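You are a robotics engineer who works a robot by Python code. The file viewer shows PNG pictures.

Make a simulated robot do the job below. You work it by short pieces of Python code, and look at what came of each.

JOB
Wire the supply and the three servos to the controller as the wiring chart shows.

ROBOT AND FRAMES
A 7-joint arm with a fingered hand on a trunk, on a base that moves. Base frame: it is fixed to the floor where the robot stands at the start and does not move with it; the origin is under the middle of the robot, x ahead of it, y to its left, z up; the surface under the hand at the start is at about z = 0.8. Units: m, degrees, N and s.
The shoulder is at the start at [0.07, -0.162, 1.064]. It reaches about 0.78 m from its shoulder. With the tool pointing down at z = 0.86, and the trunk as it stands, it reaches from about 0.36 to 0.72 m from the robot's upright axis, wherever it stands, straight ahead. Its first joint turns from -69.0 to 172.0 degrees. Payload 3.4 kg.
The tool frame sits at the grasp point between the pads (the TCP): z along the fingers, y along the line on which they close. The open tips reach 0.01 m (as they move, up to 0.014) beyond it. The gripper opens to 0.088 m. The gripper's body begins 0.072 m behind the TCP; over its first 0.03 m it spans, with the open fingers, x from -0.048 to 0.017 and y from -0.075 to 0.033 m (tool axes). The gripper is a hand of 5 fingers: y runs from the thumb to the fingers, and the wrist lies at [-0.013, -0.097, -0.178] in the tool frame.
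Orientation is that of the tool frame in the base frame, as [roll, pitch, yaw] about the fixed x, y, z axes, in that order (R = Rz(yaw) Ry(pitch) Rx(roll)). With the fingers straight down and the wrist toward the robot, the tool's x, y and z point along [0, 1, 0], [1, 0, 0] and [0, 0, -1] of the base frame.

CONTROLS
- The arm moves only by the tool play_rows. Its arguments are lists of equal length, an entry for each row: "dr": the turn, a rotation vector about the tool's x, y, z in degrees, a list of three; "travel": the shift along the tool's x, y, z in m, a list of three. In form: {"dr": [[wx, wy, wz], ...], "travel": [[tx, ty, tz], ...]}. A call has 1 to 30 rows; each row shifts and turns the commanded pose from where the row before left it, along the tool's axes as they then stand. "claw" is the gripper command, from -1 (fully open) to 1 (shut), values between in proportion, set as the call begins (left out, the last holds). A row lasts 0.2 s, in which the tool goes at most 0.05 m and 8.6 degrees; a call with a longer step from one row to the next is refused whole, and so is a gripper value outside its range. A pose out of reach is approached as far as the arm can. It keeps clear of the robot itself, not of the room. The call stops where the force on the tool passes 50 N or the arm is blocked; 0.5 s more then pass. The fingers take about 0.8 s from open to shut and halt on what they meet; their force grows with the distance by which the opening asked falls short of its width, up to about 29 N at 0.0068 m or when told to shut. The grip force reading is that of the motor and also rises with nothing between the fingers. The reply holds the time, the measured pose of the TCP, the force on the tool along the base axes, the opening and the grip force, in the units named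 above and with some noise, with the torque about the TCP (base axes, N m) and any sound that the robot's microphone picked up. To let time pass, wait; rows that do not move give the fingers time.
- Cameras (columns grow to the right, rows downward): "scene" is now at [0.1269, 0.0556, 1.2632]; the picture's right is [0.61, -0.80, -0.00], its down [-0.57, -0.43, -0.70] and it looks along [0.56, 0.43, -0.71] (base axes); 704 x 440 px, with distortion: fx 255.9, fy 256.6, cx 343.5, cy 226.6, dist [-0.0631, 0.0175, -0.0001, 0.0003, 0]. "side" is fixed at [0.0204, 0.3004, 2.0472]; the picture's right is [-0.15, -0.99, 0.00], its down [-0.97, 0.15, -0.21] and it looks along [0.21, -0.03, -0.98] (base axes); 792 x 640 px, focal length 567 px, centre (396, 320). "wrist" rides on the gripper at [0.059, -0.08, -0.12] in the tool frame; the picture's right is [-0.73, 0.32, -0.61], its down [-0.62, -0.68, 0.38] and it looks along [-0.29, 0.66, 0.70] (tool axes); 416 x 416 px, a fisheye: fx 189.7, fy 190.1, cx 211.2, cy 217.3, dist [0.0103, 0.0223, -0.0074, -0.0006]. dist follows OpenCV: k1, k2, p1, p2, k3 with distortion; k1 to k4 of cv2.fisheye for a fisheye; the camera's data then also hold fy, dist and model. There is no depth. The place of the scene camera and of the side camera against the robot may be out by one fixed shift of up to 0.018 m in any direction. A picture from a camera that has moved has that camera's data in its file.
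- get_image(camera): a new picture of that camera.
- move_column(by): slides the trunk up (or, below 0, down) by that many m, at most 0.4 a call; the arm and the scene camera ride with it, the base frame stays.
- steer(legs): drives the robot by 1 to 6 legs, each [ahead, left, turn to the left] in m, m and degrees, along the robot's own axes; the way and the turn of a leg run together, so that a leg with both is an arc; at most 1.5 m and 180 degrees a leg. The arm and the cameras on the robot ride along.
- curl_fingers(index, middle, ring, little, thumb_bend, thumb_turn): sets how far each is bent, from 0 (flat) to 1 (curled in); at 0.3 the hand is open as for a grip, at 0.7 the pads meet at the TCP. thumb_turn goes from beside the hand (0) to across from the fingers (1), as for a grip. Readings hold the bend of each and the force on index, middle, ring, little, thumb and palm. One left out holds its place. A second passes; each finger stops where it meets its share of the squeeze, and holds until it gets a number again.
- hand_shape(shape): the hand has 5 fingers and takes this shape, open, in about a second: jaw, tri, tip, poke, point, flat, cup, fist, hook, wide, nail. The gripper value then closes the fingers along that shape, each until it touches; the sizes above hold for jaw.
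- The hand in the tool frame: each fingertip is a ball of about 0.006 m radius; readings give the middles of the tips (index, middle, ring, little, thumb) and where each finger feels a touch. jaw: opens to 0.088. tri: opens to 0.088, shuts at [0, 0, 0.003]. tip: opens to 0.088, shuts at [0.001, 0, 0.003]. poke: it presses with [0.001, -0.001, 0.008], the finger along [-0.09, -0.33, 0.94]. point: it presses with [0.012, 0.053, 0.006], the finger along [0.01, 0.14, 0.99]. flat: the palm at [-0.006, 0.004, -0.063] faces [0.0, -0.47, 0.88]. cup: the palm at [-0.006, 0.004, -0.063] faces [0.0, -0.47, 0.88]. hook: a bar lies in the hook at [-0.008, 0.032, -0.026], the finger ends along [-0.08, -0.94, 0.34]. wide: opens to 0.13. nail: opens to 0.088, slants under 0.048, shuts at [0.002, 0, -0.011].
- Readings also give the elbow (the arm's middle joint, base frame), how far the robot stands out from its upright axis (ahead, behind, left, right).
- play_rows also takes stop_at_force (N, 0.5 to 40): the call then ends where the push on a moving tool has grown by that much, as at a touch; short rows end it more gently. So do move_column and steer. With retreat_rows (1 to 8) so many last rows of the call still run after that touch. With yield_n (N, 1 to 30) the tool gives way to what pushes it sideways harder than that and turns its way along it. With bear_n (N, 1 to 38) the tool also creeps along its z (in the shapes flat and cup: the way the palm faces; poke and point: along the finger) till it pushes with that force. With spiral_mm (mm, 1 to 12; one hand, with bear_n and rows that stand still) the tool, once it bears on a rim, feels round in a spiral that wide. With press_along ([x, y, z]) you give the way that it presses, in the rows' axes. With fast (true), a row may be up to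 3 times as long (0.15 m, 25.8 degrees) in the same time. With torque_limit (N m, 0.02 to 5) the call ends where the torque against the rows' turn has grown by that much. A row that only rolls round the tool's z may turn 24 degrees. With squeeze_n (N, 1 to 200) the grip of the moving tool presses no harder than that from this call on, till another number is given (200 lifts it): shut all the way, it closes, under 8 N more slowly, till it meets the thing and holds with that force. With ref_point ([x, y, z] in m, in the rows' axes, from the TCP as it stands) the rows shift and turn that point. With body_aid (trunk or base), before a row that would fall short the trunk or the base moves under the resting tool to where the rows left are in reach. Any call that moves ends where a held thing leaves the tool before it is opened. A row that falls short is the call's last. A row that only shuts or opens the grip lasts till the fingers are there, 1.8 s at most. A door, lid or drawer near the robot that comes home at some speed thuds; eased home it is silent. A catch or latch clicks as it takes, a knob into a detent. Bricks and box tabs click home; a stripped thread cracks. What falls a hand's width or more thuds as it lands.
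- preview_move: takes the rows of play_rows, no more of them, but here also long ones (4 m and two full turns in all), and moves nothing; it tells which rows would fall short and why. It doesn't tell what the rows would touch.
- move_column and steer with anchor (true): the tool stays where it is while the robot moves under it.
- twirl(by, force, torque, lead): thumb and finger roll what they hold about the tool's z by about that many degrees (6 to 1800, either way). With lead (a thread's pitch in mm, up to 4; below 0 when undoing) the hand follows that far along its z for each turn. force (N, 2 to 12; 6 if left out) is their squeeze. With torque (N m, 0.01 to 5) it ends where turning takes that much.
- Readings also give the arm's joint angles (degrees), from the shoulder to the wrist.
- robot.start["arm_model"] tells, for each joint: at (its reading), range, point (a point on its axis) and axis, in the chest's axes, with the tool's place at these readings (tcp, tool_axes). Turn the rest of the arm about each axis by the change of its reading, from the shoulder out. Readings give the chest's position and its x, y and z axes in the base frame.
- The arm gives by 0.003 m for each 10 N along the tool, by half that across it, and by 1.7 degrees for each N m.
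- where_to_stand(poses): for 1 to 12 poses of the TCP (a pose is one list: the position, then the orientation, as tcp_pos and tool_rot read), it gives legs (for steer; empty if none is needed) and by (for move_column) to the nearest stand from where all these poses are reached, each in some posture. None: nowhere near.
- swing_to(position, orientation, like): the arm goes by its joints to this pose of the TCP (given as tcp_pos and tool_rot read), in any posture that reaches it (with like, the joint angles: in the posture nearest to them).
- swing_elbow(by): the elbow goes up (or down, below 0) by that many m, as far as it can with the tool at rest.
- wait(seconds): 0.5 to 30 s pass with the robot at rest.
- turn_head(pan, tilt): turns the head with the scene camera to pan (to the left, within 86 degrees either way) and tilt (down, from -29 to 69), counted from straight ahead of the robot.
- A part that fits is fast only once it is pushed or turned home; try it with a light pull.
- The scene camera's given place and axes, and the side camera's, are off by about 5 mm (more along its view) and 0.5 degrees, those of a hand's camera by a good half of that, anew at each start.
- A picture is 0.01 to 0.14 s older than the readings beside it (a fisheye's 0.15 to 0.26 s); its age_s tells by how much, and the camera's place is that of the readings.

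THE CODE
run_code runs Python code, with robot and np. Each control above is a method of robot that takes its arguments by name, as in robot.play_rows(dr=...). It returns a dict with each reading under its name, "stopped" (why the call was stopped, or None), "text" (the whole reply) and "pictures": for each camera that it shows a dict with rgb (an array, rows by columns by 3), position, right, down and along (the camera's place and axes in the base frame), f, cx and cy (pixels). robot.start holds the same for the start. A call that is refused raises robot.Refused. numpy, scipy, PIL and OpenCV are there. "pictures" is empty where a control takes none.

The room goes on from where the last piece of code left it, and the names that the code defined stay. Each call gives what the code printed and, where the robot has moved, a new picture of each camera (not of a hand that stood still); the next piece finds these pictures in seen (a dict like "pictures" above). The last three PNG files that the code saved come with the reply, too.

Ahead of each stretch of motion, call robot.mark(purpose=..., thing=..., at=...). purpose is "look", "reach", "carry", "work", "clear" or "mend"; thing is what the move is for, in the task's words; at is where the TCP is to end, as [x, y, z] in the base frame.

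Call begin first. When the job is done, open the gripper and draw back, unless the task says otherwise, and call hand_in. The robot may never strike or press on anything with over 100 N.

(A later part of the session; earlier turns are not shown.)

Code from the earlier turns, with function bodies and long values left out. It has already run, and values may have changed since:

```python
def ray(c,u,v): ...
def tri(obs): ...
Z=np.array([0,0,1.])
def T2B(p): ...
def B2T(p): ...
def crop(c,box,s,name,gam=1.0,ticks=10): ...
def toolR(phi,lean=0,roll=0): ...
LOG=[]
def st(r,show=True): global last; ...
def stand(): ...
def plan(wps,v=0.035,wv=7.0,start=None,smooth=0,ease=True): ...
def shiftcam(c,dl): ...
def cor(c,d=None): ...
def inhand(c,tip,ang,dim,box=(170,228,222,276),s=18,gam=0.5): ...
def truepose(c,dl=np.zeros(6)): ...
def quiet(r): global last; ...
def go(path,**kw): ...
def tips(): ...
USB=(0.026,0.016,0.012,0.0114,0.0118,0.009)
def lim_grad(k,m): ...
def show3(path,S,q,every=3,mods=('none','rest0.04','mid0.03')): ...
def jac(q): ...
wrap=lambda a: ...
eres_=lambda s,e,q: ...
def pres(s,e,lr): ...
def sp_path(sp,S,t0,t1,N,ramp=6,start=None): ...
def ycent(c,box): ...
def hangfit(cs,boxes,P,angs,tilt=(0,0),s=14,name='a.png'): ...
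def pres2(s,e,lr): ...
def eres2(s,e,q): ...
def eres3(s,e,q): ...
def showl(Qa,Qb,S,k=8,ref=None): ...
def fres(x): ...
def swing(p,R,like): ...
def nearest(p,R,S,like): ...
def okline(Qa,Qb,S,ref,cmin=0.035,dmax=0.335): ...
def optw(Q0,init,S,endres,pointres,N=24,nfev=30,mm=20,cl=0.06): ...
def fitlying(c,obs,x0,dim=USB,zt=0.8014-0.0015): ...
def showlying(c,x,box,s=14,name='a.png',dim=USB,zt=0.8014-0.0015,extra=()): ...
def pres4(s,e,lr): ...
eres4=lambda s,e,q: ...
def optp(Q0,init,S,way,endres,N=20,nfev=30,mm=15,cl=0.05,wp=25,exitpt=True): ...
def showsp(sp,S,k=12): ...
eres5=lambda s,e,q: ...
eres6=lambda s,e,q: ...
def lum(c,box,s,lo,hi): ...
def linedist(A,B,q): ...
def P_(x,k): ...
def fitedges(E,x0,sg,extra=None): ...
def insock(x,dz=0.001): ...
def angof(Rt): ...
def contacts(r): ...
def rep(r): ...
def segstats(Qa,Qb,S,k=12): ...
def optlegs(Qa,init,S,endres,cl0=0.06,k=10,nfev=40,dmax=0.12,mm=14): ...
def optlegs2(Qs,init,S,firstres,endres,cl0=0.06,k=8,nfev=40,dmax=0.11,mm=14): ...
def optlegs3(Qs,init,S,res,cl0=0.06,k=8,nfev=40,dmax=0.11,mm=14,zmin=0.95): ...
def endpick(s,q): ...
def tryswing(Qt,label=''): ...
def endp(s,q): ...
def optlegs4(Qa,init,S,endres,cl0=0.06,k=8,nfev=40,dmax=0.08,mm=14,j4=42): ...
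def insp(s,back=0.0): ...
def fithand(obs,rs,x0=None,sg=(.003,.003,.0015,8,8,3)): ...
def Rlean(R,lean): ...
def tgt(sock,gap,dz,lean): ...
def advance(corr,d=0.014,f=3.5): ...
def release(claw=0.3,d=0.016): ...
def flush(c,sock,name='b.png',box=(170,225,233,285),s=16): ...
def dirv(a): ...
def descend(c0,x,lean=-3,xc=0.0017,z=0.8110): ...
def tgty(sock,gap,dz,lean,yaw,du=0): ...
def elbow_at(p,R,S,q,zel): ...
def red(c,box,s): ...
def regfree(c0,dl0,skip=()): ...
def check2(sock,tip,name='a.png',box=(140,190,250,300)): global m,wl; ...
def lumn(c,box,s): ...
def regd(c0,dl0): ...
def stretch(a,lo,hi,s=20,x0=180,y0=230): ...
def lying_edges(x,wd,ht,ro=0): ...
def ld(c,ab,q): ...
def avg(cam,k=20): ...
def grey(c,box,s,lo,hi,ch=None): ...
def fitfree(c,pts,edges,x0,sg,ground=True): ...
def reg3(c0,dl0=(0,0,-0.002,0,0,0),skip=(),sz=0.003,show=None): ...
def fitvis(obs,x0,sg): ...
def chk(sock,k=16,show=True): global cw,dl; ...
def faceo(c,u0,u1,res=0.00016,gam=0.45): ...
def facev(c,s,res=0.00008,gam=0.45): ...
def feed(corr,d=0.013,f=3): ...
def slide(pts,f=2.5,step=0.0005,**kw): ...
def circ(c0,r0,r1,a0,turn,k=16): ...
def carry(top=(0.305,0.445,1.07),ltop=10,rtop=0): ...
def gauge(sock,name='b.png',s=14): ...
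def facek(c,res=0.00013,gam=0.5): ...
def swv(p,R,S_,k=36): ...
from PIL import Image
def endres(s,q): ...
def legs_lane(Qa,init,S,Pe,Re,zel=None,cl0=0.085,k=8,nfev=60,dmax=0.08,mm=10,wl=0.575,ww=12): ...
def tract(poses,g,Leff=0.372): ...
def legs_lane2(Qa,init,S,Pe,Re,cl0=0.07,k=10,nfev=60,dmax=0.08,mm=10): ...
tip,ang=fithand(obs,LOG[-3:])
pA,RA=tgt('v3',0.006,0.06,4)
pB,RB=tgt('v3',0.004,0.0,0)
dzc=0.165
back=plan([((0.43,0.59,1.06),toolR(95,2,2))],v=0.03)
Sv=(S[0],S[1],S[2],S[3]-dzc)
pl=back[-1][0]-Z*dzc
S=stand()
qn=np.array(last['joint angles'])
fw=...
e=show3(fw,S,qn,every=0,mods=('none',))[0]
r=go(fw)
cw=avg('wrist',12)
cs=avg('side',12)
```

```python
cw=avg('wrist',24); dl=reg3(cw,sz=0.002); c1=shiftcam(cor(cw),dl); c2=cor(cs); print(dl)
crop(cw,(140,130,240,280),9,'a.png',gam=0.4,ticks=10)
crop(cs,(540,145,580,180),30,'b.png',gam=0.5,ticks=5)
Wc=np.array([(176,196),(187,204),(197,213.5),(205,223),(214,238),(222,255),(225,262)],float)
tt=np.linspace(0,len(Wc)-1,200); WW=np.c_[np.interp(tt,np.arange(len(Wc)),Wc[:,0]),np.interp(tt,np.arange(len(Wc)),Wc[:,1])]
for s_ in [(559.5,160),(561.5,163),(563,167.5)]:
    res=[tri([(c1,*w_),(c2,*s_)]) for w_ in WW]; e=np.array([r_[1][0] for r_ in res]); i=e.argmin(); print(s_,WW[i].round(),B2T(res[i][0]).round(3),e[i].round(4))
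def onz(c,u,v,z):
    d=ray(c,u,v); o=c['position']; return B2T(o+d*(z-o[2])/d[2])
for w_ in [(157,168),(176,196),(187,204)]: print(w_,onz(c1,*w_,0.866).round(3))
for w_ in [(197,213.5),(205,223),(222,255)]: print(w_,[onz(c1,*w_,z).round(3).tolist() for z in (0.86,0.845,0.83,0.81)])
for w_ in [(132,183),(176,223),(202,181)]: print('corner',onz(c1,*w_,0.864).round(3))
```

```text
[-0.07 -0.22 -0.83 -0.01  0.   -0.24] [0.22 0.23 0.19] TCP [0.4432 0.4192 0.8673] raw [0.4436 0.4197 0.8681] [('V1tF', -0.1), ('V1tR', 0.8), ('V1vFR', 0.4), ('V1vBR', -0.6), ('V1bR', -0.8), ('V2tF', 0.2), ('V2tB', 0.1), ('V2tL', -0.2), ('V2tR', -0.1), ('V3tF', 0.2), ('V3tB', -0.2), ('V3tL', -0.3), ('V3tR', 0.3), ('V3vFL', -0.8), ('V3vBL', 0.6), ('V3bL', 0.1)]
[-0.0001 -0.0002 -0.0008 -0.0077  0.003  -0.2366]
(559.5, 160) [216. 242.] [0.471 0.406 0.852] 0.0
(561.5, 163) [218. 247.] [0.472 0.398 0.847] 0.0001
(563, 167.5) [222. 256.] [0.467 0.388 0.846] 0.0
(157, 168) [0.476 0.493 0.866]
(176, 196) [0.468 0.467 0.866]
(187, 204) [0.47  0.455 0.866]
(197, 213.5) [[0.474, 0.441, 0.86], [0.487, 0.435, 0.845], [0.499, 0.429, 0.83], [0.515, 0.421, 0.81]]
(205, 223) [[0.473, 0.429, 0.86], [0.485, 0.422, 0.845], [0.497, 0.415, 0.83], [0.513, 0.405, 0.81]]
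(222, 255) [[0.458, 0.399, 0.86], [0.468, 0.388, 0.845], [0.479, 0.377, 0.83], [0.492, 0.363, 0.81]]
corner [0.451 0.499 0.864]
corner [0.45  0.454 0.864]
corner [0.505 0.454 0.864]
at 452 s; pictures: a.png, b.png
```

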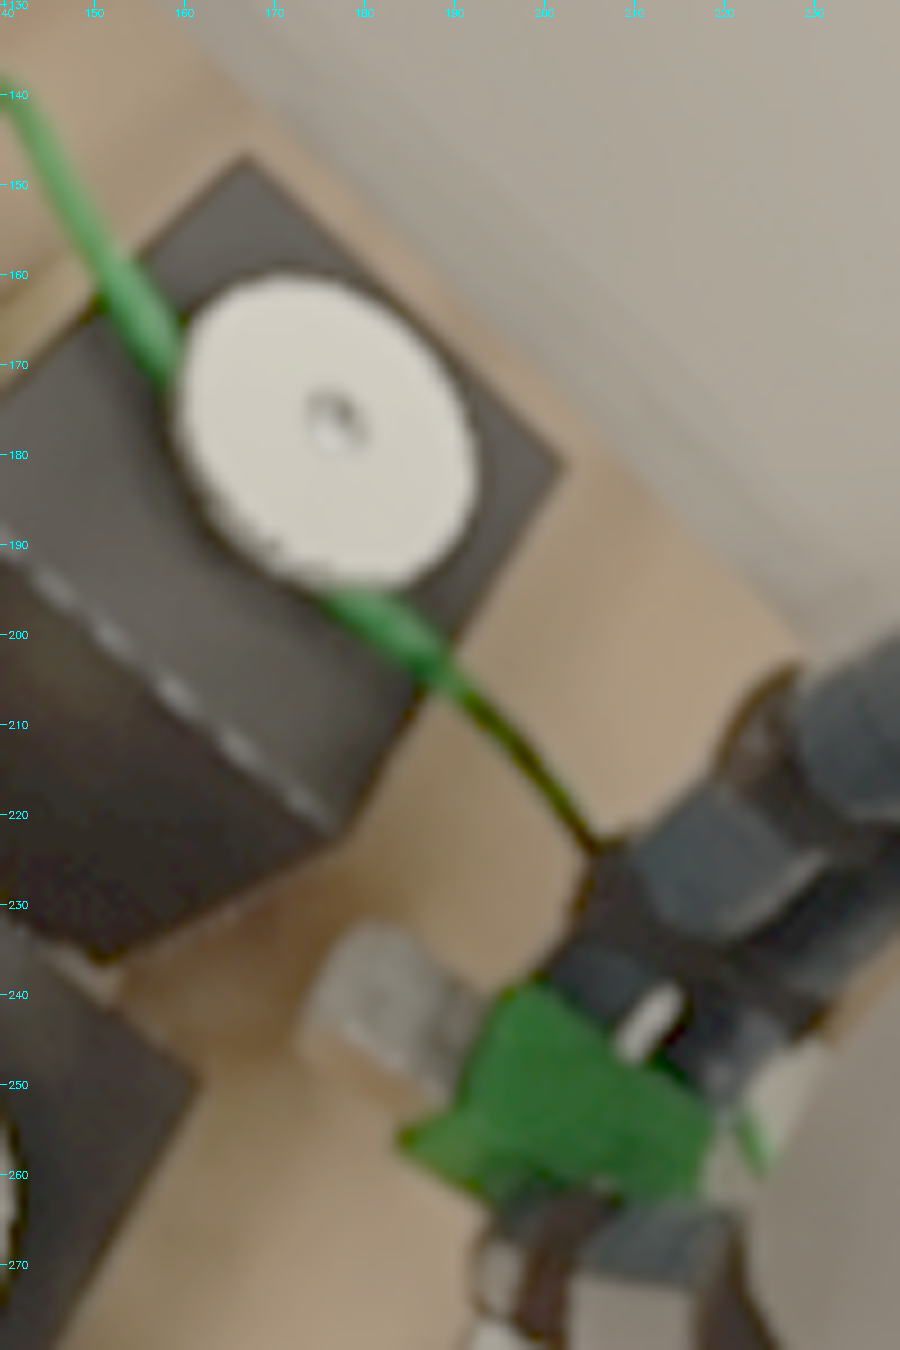

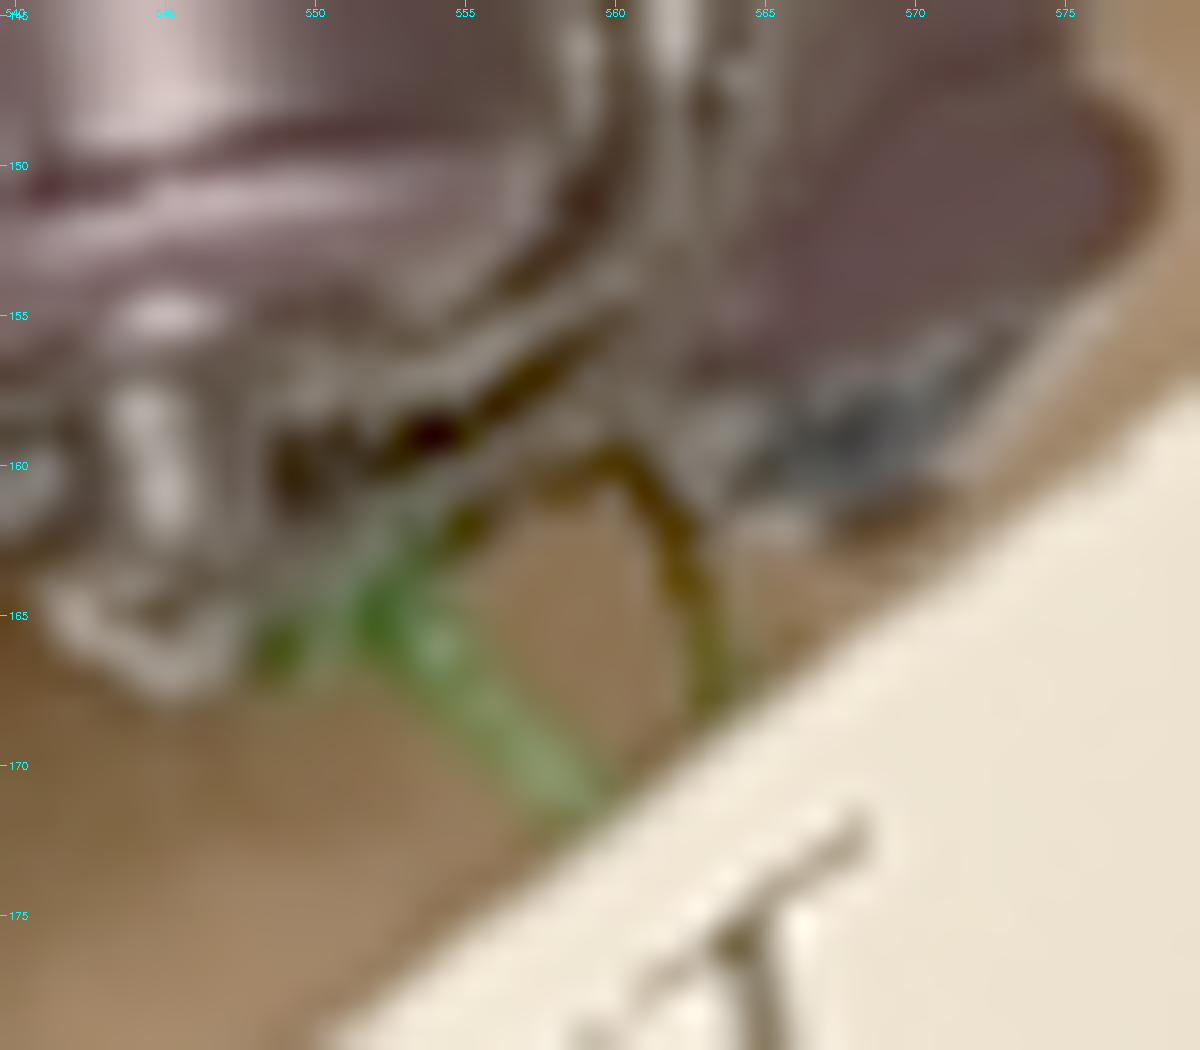

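```python
Image.fromarray(np.hstack([crop(cw,(168,226,224,274),17,None,gam=0.38,ticks=5),inhand(cw,tip,ang,USB,box=(168,226,224,274),s=17,gam=0.38)])).save('a.png')
for r_ in LOG[-3:]: print(r_['fingertips'])
```

```text
[[0.0076, 0.0106, 0.0029], [-0.0064, 0.0091, 0.002], [-0.0211, -0.0035, -0.055], [-0.0312, -0.0055, -0.0581], [-0.0003, -0.0127, 0.0019]]
[[0.0076, 0.0106, 0.0029], [-0.0064, 0.0091, 0.002], [-0.0211, -0.0035, -0.055], [-0.0312, -0.0055, -0.0581], [0.0019, -0.0122, 0.0017]]
[[0.0076, 0.0106, 0.0029], [-0.0064, 0.0091, 0.002], [-0.0211, -0.0035, -0.055], [-0.0312, -0.0055, -0.0581], [0.0001, -0.0119, 0.0024]]
at 452 s; pictures: a.png
```

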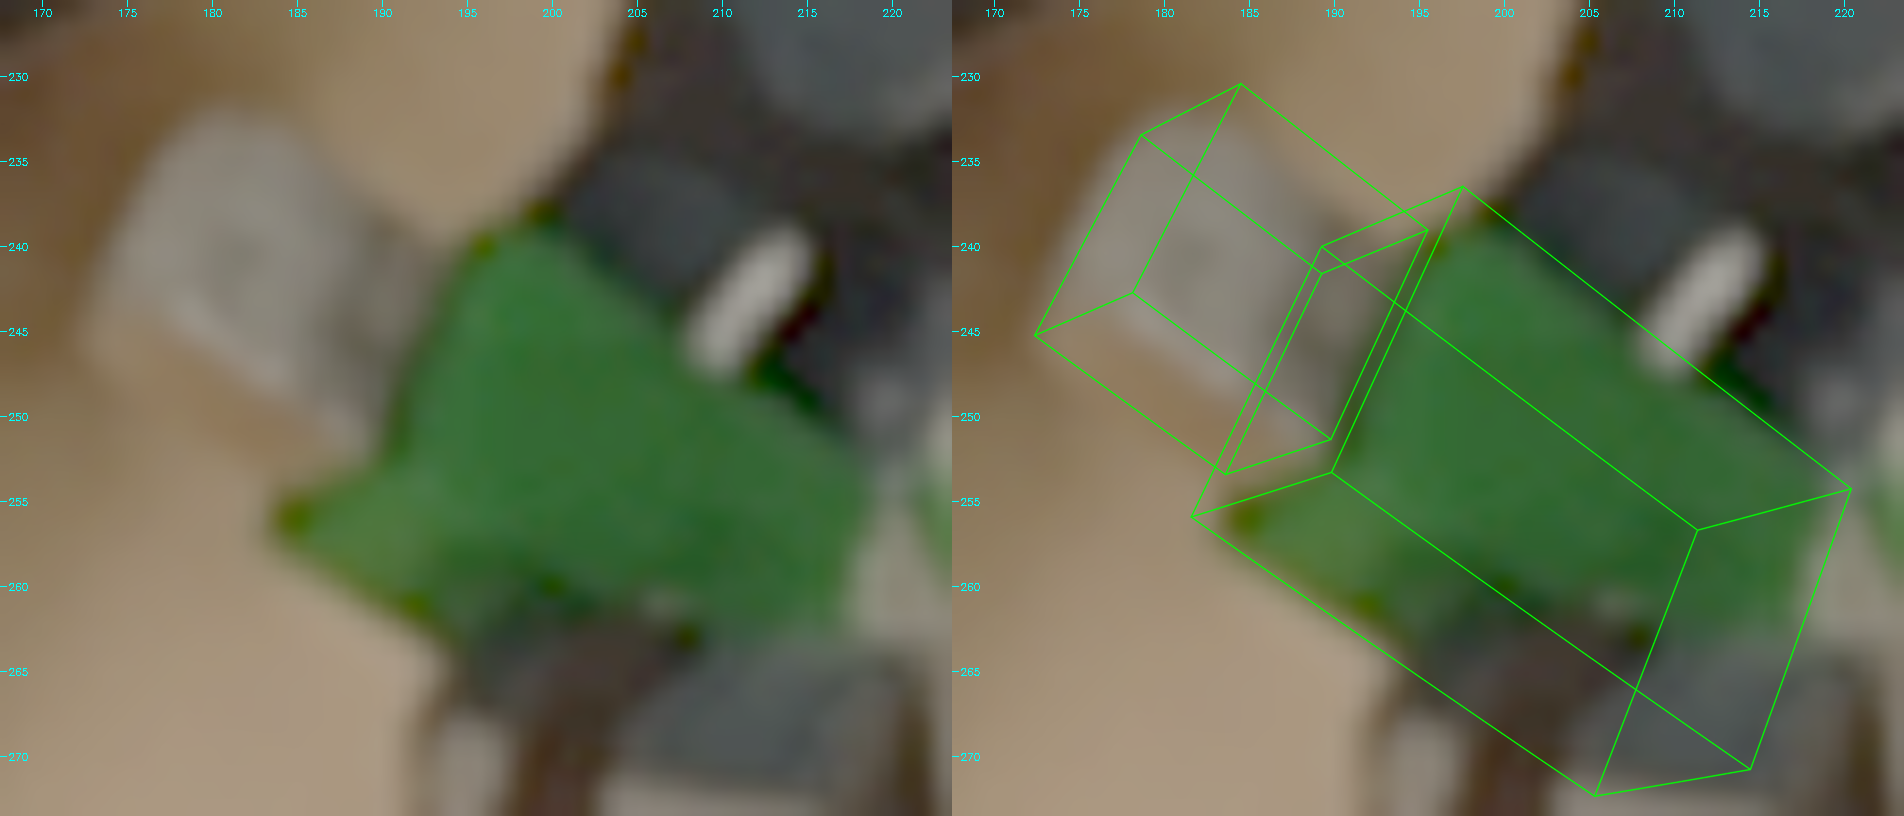

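```python
S=stand(); qn=np.array(last['joint angles'])
pA,RA=tgt('v3',0.006,0.03,4); pB,RB=tgt('v3',0.005,0.0,1)
hook=plan([((0.456,0.42,0.888),RA),((0.502,0.42,0.886),RA),((0.506,0.419,0.857),RA)],v=0.016,smooth=6)
e=show3(hook,S,qn,every=0,mods=('none',))[0]
print([p.round(3).tolist() for p,_ in hook])
r=go(hook); tips()
cw=avg('wrist',24); dl=reg3(cw,sz=0.002)
crop(cw,(110,170,300,360),7,'a.png',gam=0.42,ticks=10)
Image.fromarray(np.hstack([crop(cw,(168,226,224,274),17,None,gam=0.38,ticks=5),inhand(cw,tip,ang,USB,box=(168,226,224,274),s=17,gam=0.38)])).save('b.png')
```

```text
none min room 0.034 self 0.171 lead 0.030 0.107 at [0 0 0 4] margin 30 at 6 err 0.000 end [ 62.  35. 117.  58. -76. -35. -11.] [0.17 0.45 1.13]
[[0.441, 0.419, 0.868], [0.446, 0.419, 0.874], [0.457, 0.42, 0.886], [0.472, 0.42, 0.887], [0.488, 0.42, 0.887], [0.502, 0.42, 0.881], [0.505, 0.419, 0.865], [0.506, 0.419, 0.857]]
t 454.2 stop  p [0.5064 0.4195 0.8577] phi 88.5 zdir [-0.048 -0.119 -0.992] F [0.4 0.7 0.8] w 0.0101 gf 11.8
   q [62.3, 34.6, 116.4, 59.4, -74.2, -35.5, -12.8] el [0.168 0.454 1.135] stand [-0.185  0.177 90.046  1.257]
   tips [0.0076, 0.0106, 0.0029] [0.0014, -0.012, 0.002] touch [[0.0066, 0.0066, 0.0034], [-0.0068, 0.0079, 0.0032], None, None, [0.0002, -0.009, 0.0013]] [6.4, 4.7, 0.1, 0.0, 11.1, 0.0]
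[-0.02 -0.25 -3.35 -0.   -0.03 -0.1 ] [0.23 0.2  0.23] TCP [0.5073 0.4194 0.855 ] raw [0.5074 0.4197 0.8583] [('V2tF', -0.2), ('V2tB', 0.0), ('V3tF', 0.2), ('V3tB', 0.0), ('V3tL', 0.0), ('V3tR', -0.0)]
at 454 s; pictures: scene, wrist, side, a.png, b.png
```

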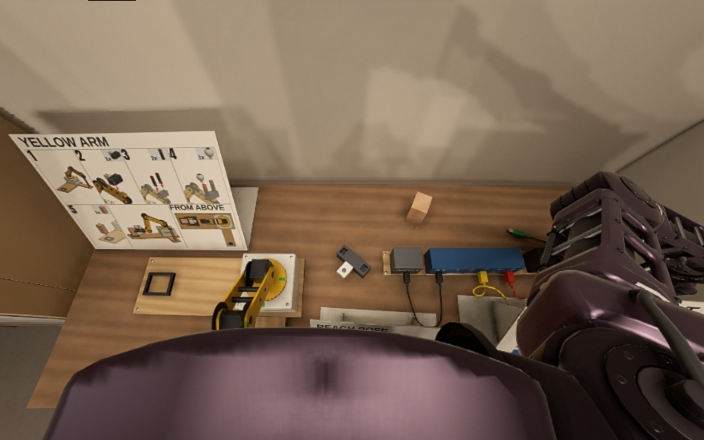

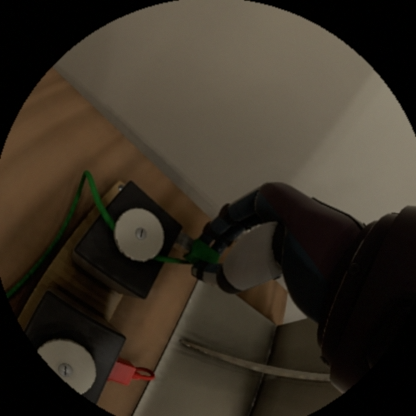

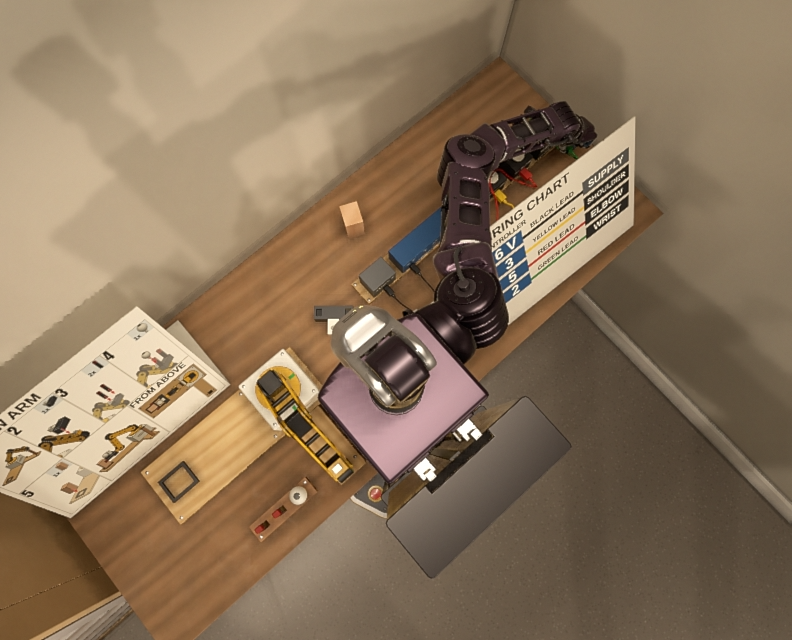

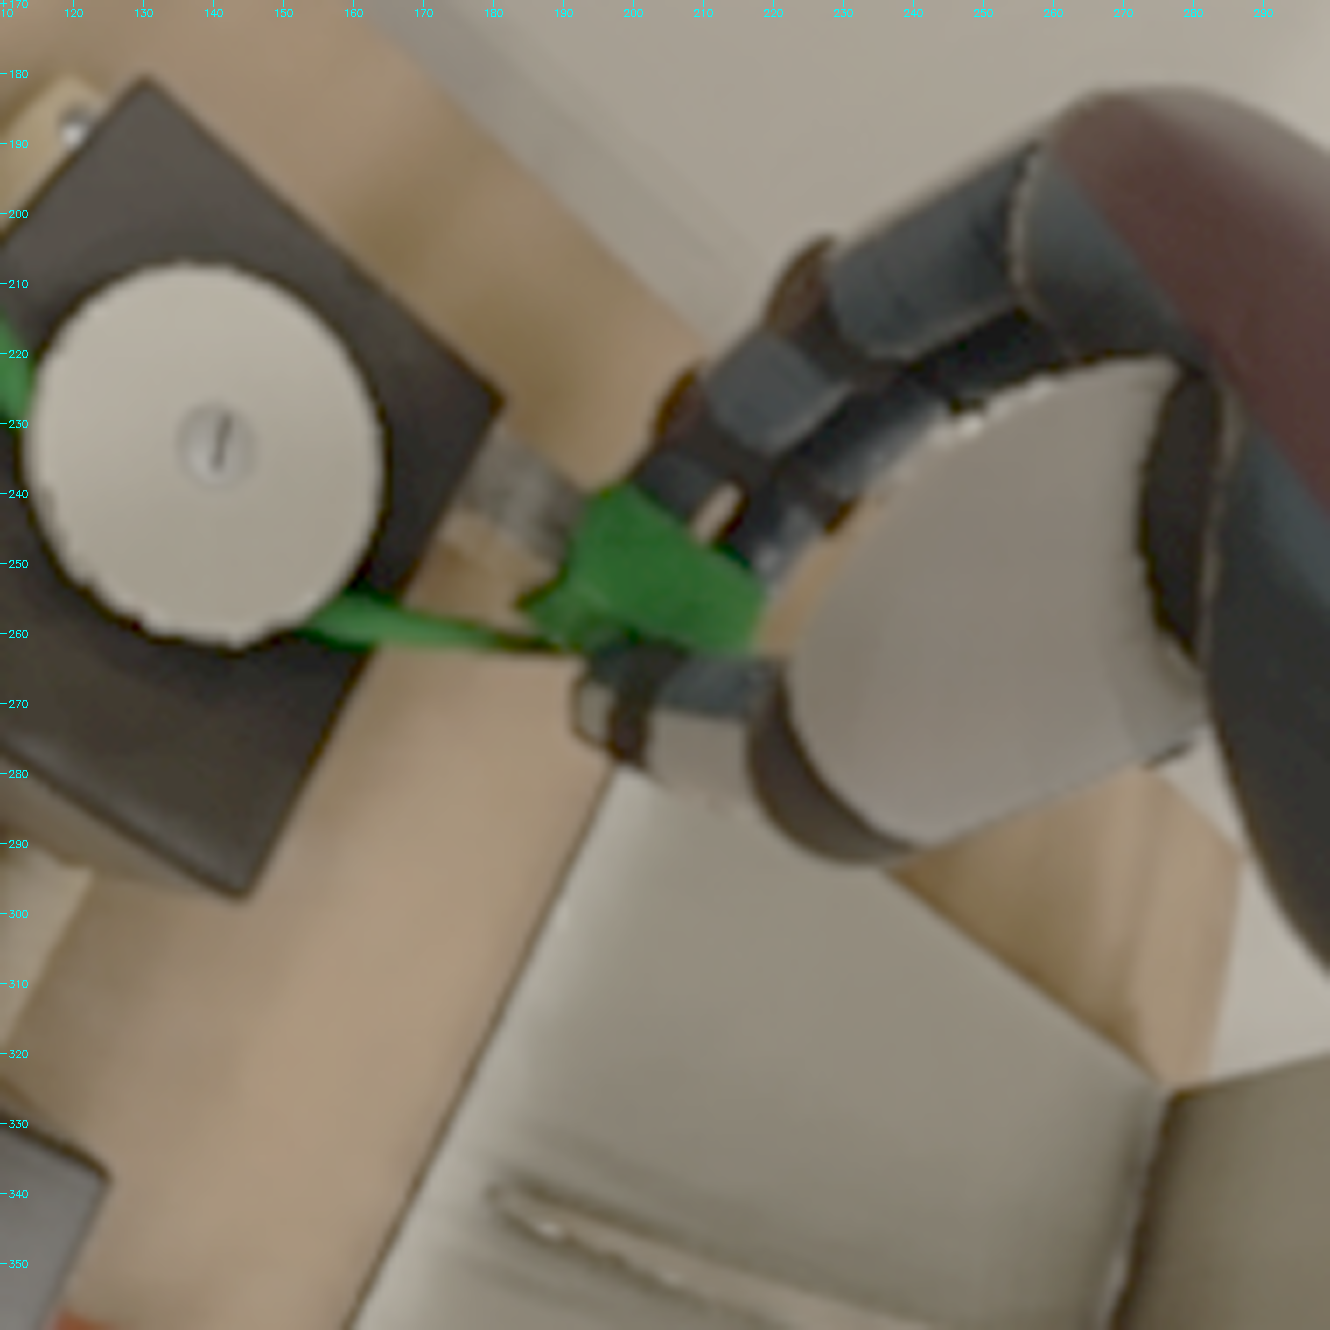

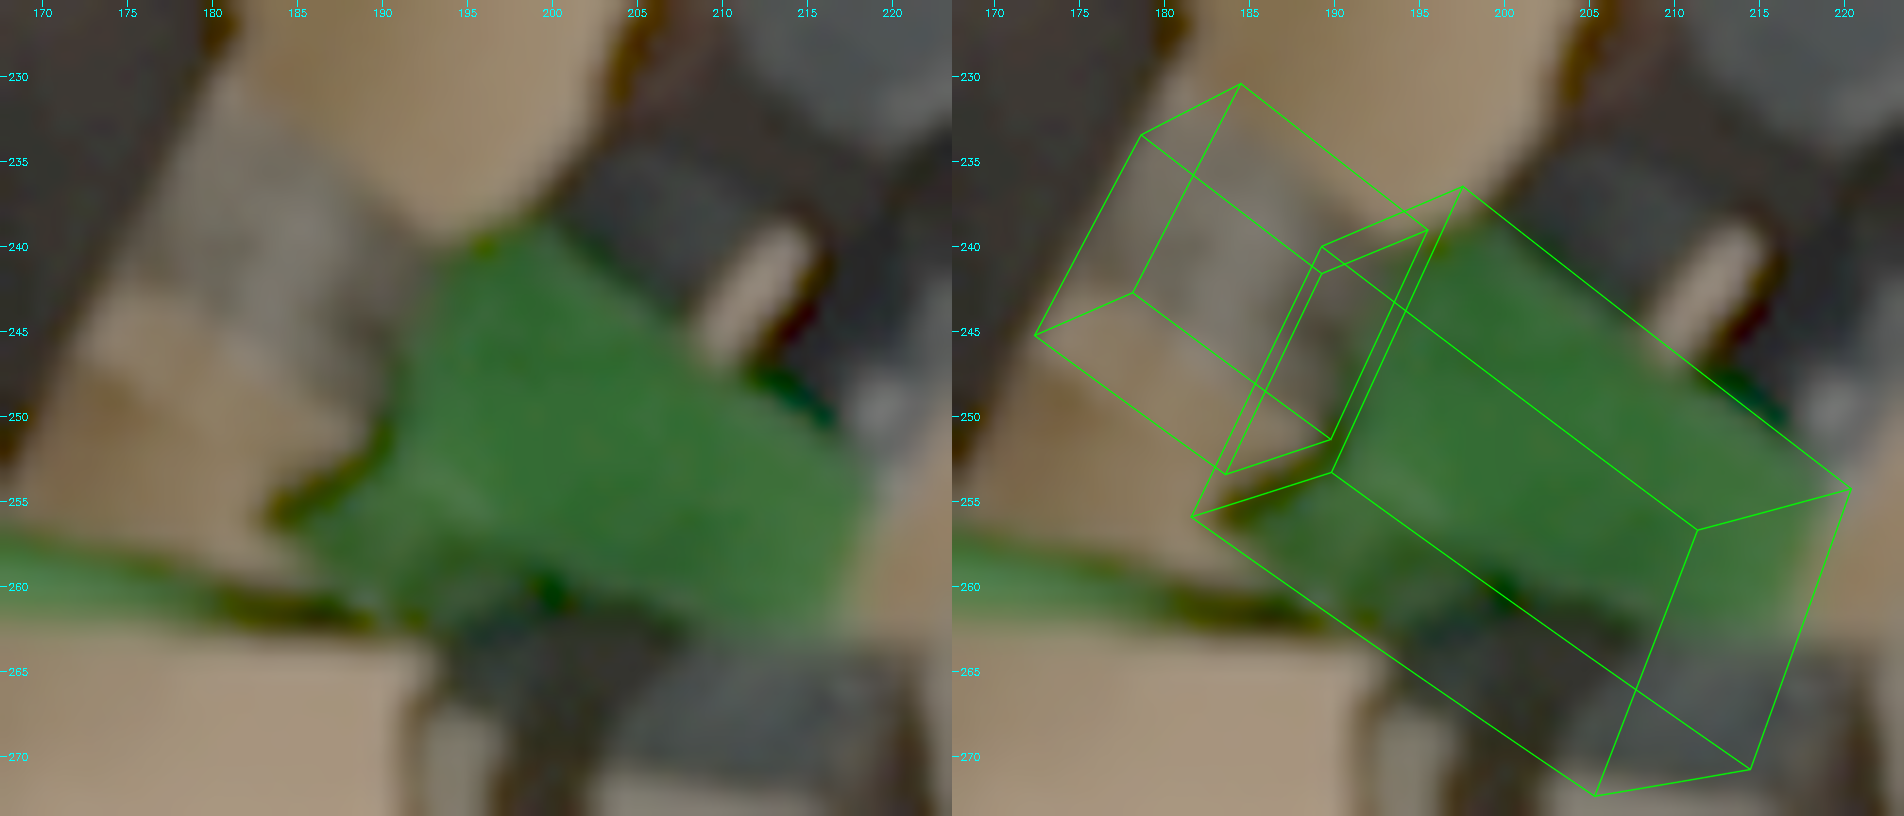

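```python
S=stand(); qn=np.array(last['joint angles'])
hook=plan([((0.492,0.419,0.872),RA),((0.449,0.419,0.87),RA),((0.448,0.418,0.838),Rlean(RB,2)),((0.466,0.418,0.835),Rlean(RB,1))],v=0.018,smooth=5)
e=show3(hook,S,qn,every=0,mods=('none',))[0]
print([p.round(3).tolist() for p,_ in hook])
robot.mark(purpose='mend',thing='green lead lying across the WRIST socket',at=T2B(hook[-1][0]).tolist())
r=go(hook); tips()
cw=avg('wrist',24); dl=reg3(cw,sz=0.002)
crop(cw,(110,140,300,330),7,'a.png',gam=0.42,ticks=10)
```

```text
none min room 0.028 self 0.169 lead 0.029 0.107 at [5 4 3 2] margin 26 at 6 err 0.000 end [ 63.  28. 121.  70. -63. -33. -24.] [0.14 0.47 1.13]
[[0.506, 0.42, 0.858], [0.5, 0.419, 0.864], [0.485, 0.419, 0.872], [0.467, 0.419, 0.871], [0.451, 0.419, 0.867], [0.448, 0.418, 0.849], [0.457, 0.418, 0.836], [0.466, 0.418, 0.835]]
t 456.1 stop  p [0.4658 0.416  0.8349] phi 88.6 zdir [-0.053 -0.096 -0.994] F [0.1 0.2 0.3] w 0.0101 gf 12.1
   q [63.5, 28.3, 120.3, 70.6, -62.9, -33.6, -25.1] el [0.142 0.476 1.127] stand [-0.185  0.177 90.05   1.256]
   tips [0.0076, 0.0106, 0.0029] [0.0014, -0.012, 0.002] touch [[0.0084, 0.0068, 0.0027], [-0.0076, 0.0077, 0.0023], None, None, [0.0014, -0.0085, 0.0024]] [6.3, 4.7, 0.0, 0.0, 11.0, 0.0]
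[-1.95 -0.04 -1.96 -0.01 -0.07  0.06] [0.18 0.17 0.14] TCP [0.465  0.4177 0.8331] raw [0.4667 0.4177 0.835 ] [('V1vFR', 0.3), ('V2tF', 0.2), ('V2tB', -0.1), ('V2tL', -0.0), ('V2tR', 0.2), ('V3tF', 0.1), ('V3tB', 0.2), ('V3tL', -0.4), ('V3tR', 0.2), ('V3vFL', -0.1), ('V3vBL', 0.7), ('V3bL', 0.1)]
at 456 s; pictures: scene, wrist, side, a.png
```

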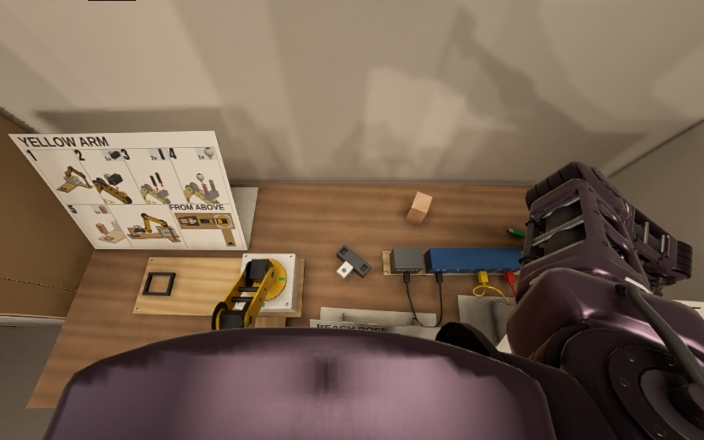

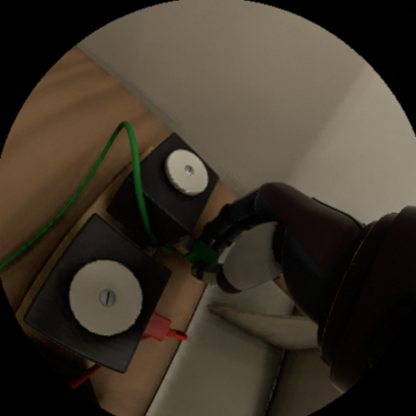

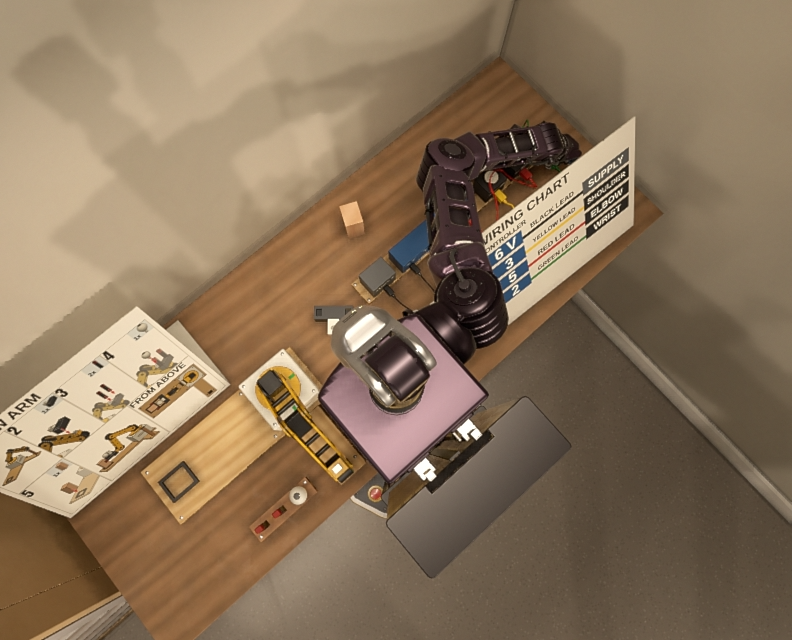

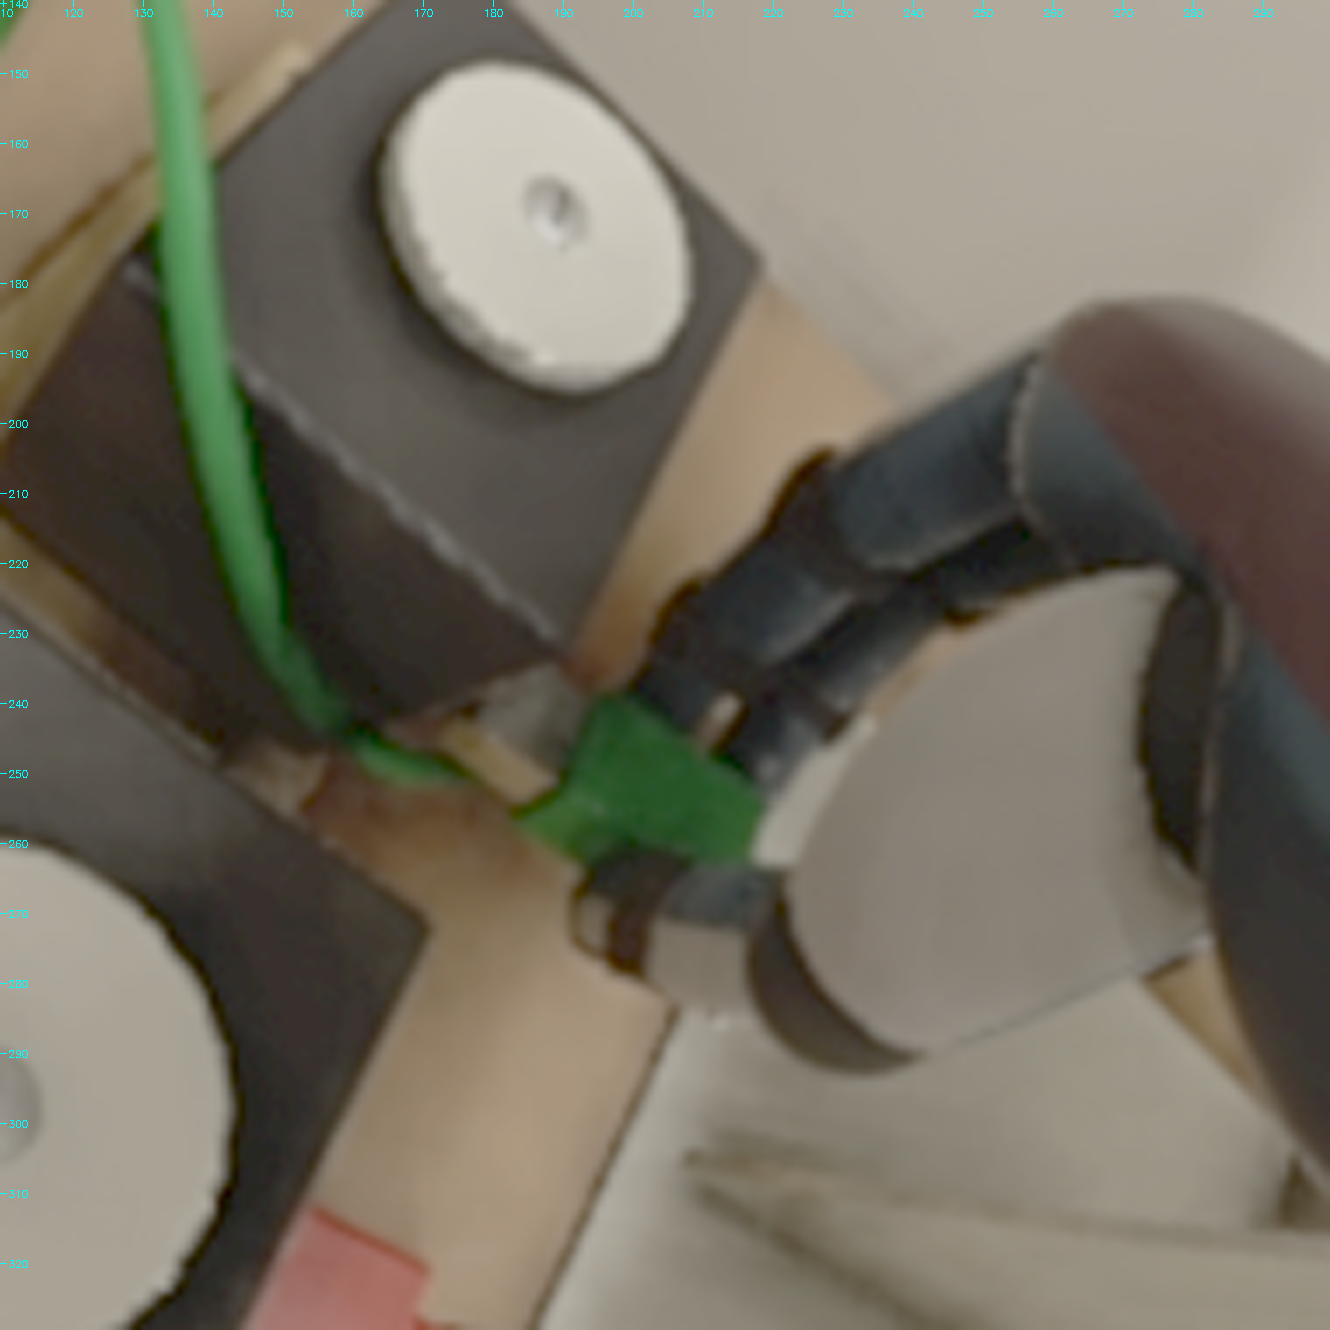

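```python
pt,Rt=truepose(cw,dl); off=np.zeros(3)
pB,RB=tgt('v3',0.005,0.0,-0.5); print(pB,pt)
robot.mark(purpose='carry',thing='green lead plug to the WRIST servo',at=T2B(pB).tolist())
r=go(plan([(pB,RB)],start=(pt,Rt),v=0.008)); tips()
e=chk('v3',24)
crop(cw,(130,170,260,300),10,'b.png',gam=0.42,ticks=10)
```

```text
[0.4813 0.4201 0.8332] [0.465  0.4177 0.8331]
t 457.3 stop  p [0.4813 0.4182 0.8339] phi 88.5 zdir [-0.043 -0.039 -0.998] F [0.4 0.4 0. ] w 0.01 gf 12.6
   q [62.2, 31.4, 121.0, 66.5, -60.0, -33.9, -25.7] el [0.157 0.461 1.124] stand [-0.185  0.177 90.046  1.256]
   tips [0.0076, 0.0106, 0.0029] [0.0001, -0.0124, 0.0021] touch [[0.0069, 0.0076, 0.0033], [-0.0089, 0.0069, 0.0045], None, None, [0.0001, -0.0087, 0.0016]] [6.0, 4.6, 0.0, 0.1, 10.7, 0.1]
[-1.17  0.62 -3.2   0.01 -0.84  0.36] [0.27 0.19 0.25] TCP [0.484  0.4195 0.8316] raw [0.483  0.4184 0.8338] [('V2tF', -0.3), ('V2tB', 0.7), ('V2tR', 0.4), ('V3tF', 0.2), ('V3tB', -0.6), ('V3tL', -0.5), ('V3tR', 0.5), ('V3vFL', -0.1), ('V3bL', -0.3)]
tip-socket (u,w,z) [ 2.6 -5.6 -0.7] plug roll,pitch(down),yaw(left) [-1.3 -0.9  0.5] off [-2.7 -1.3  2.3]
at 457 s; pictures: scene, wrist, side, a.png, b.png
```

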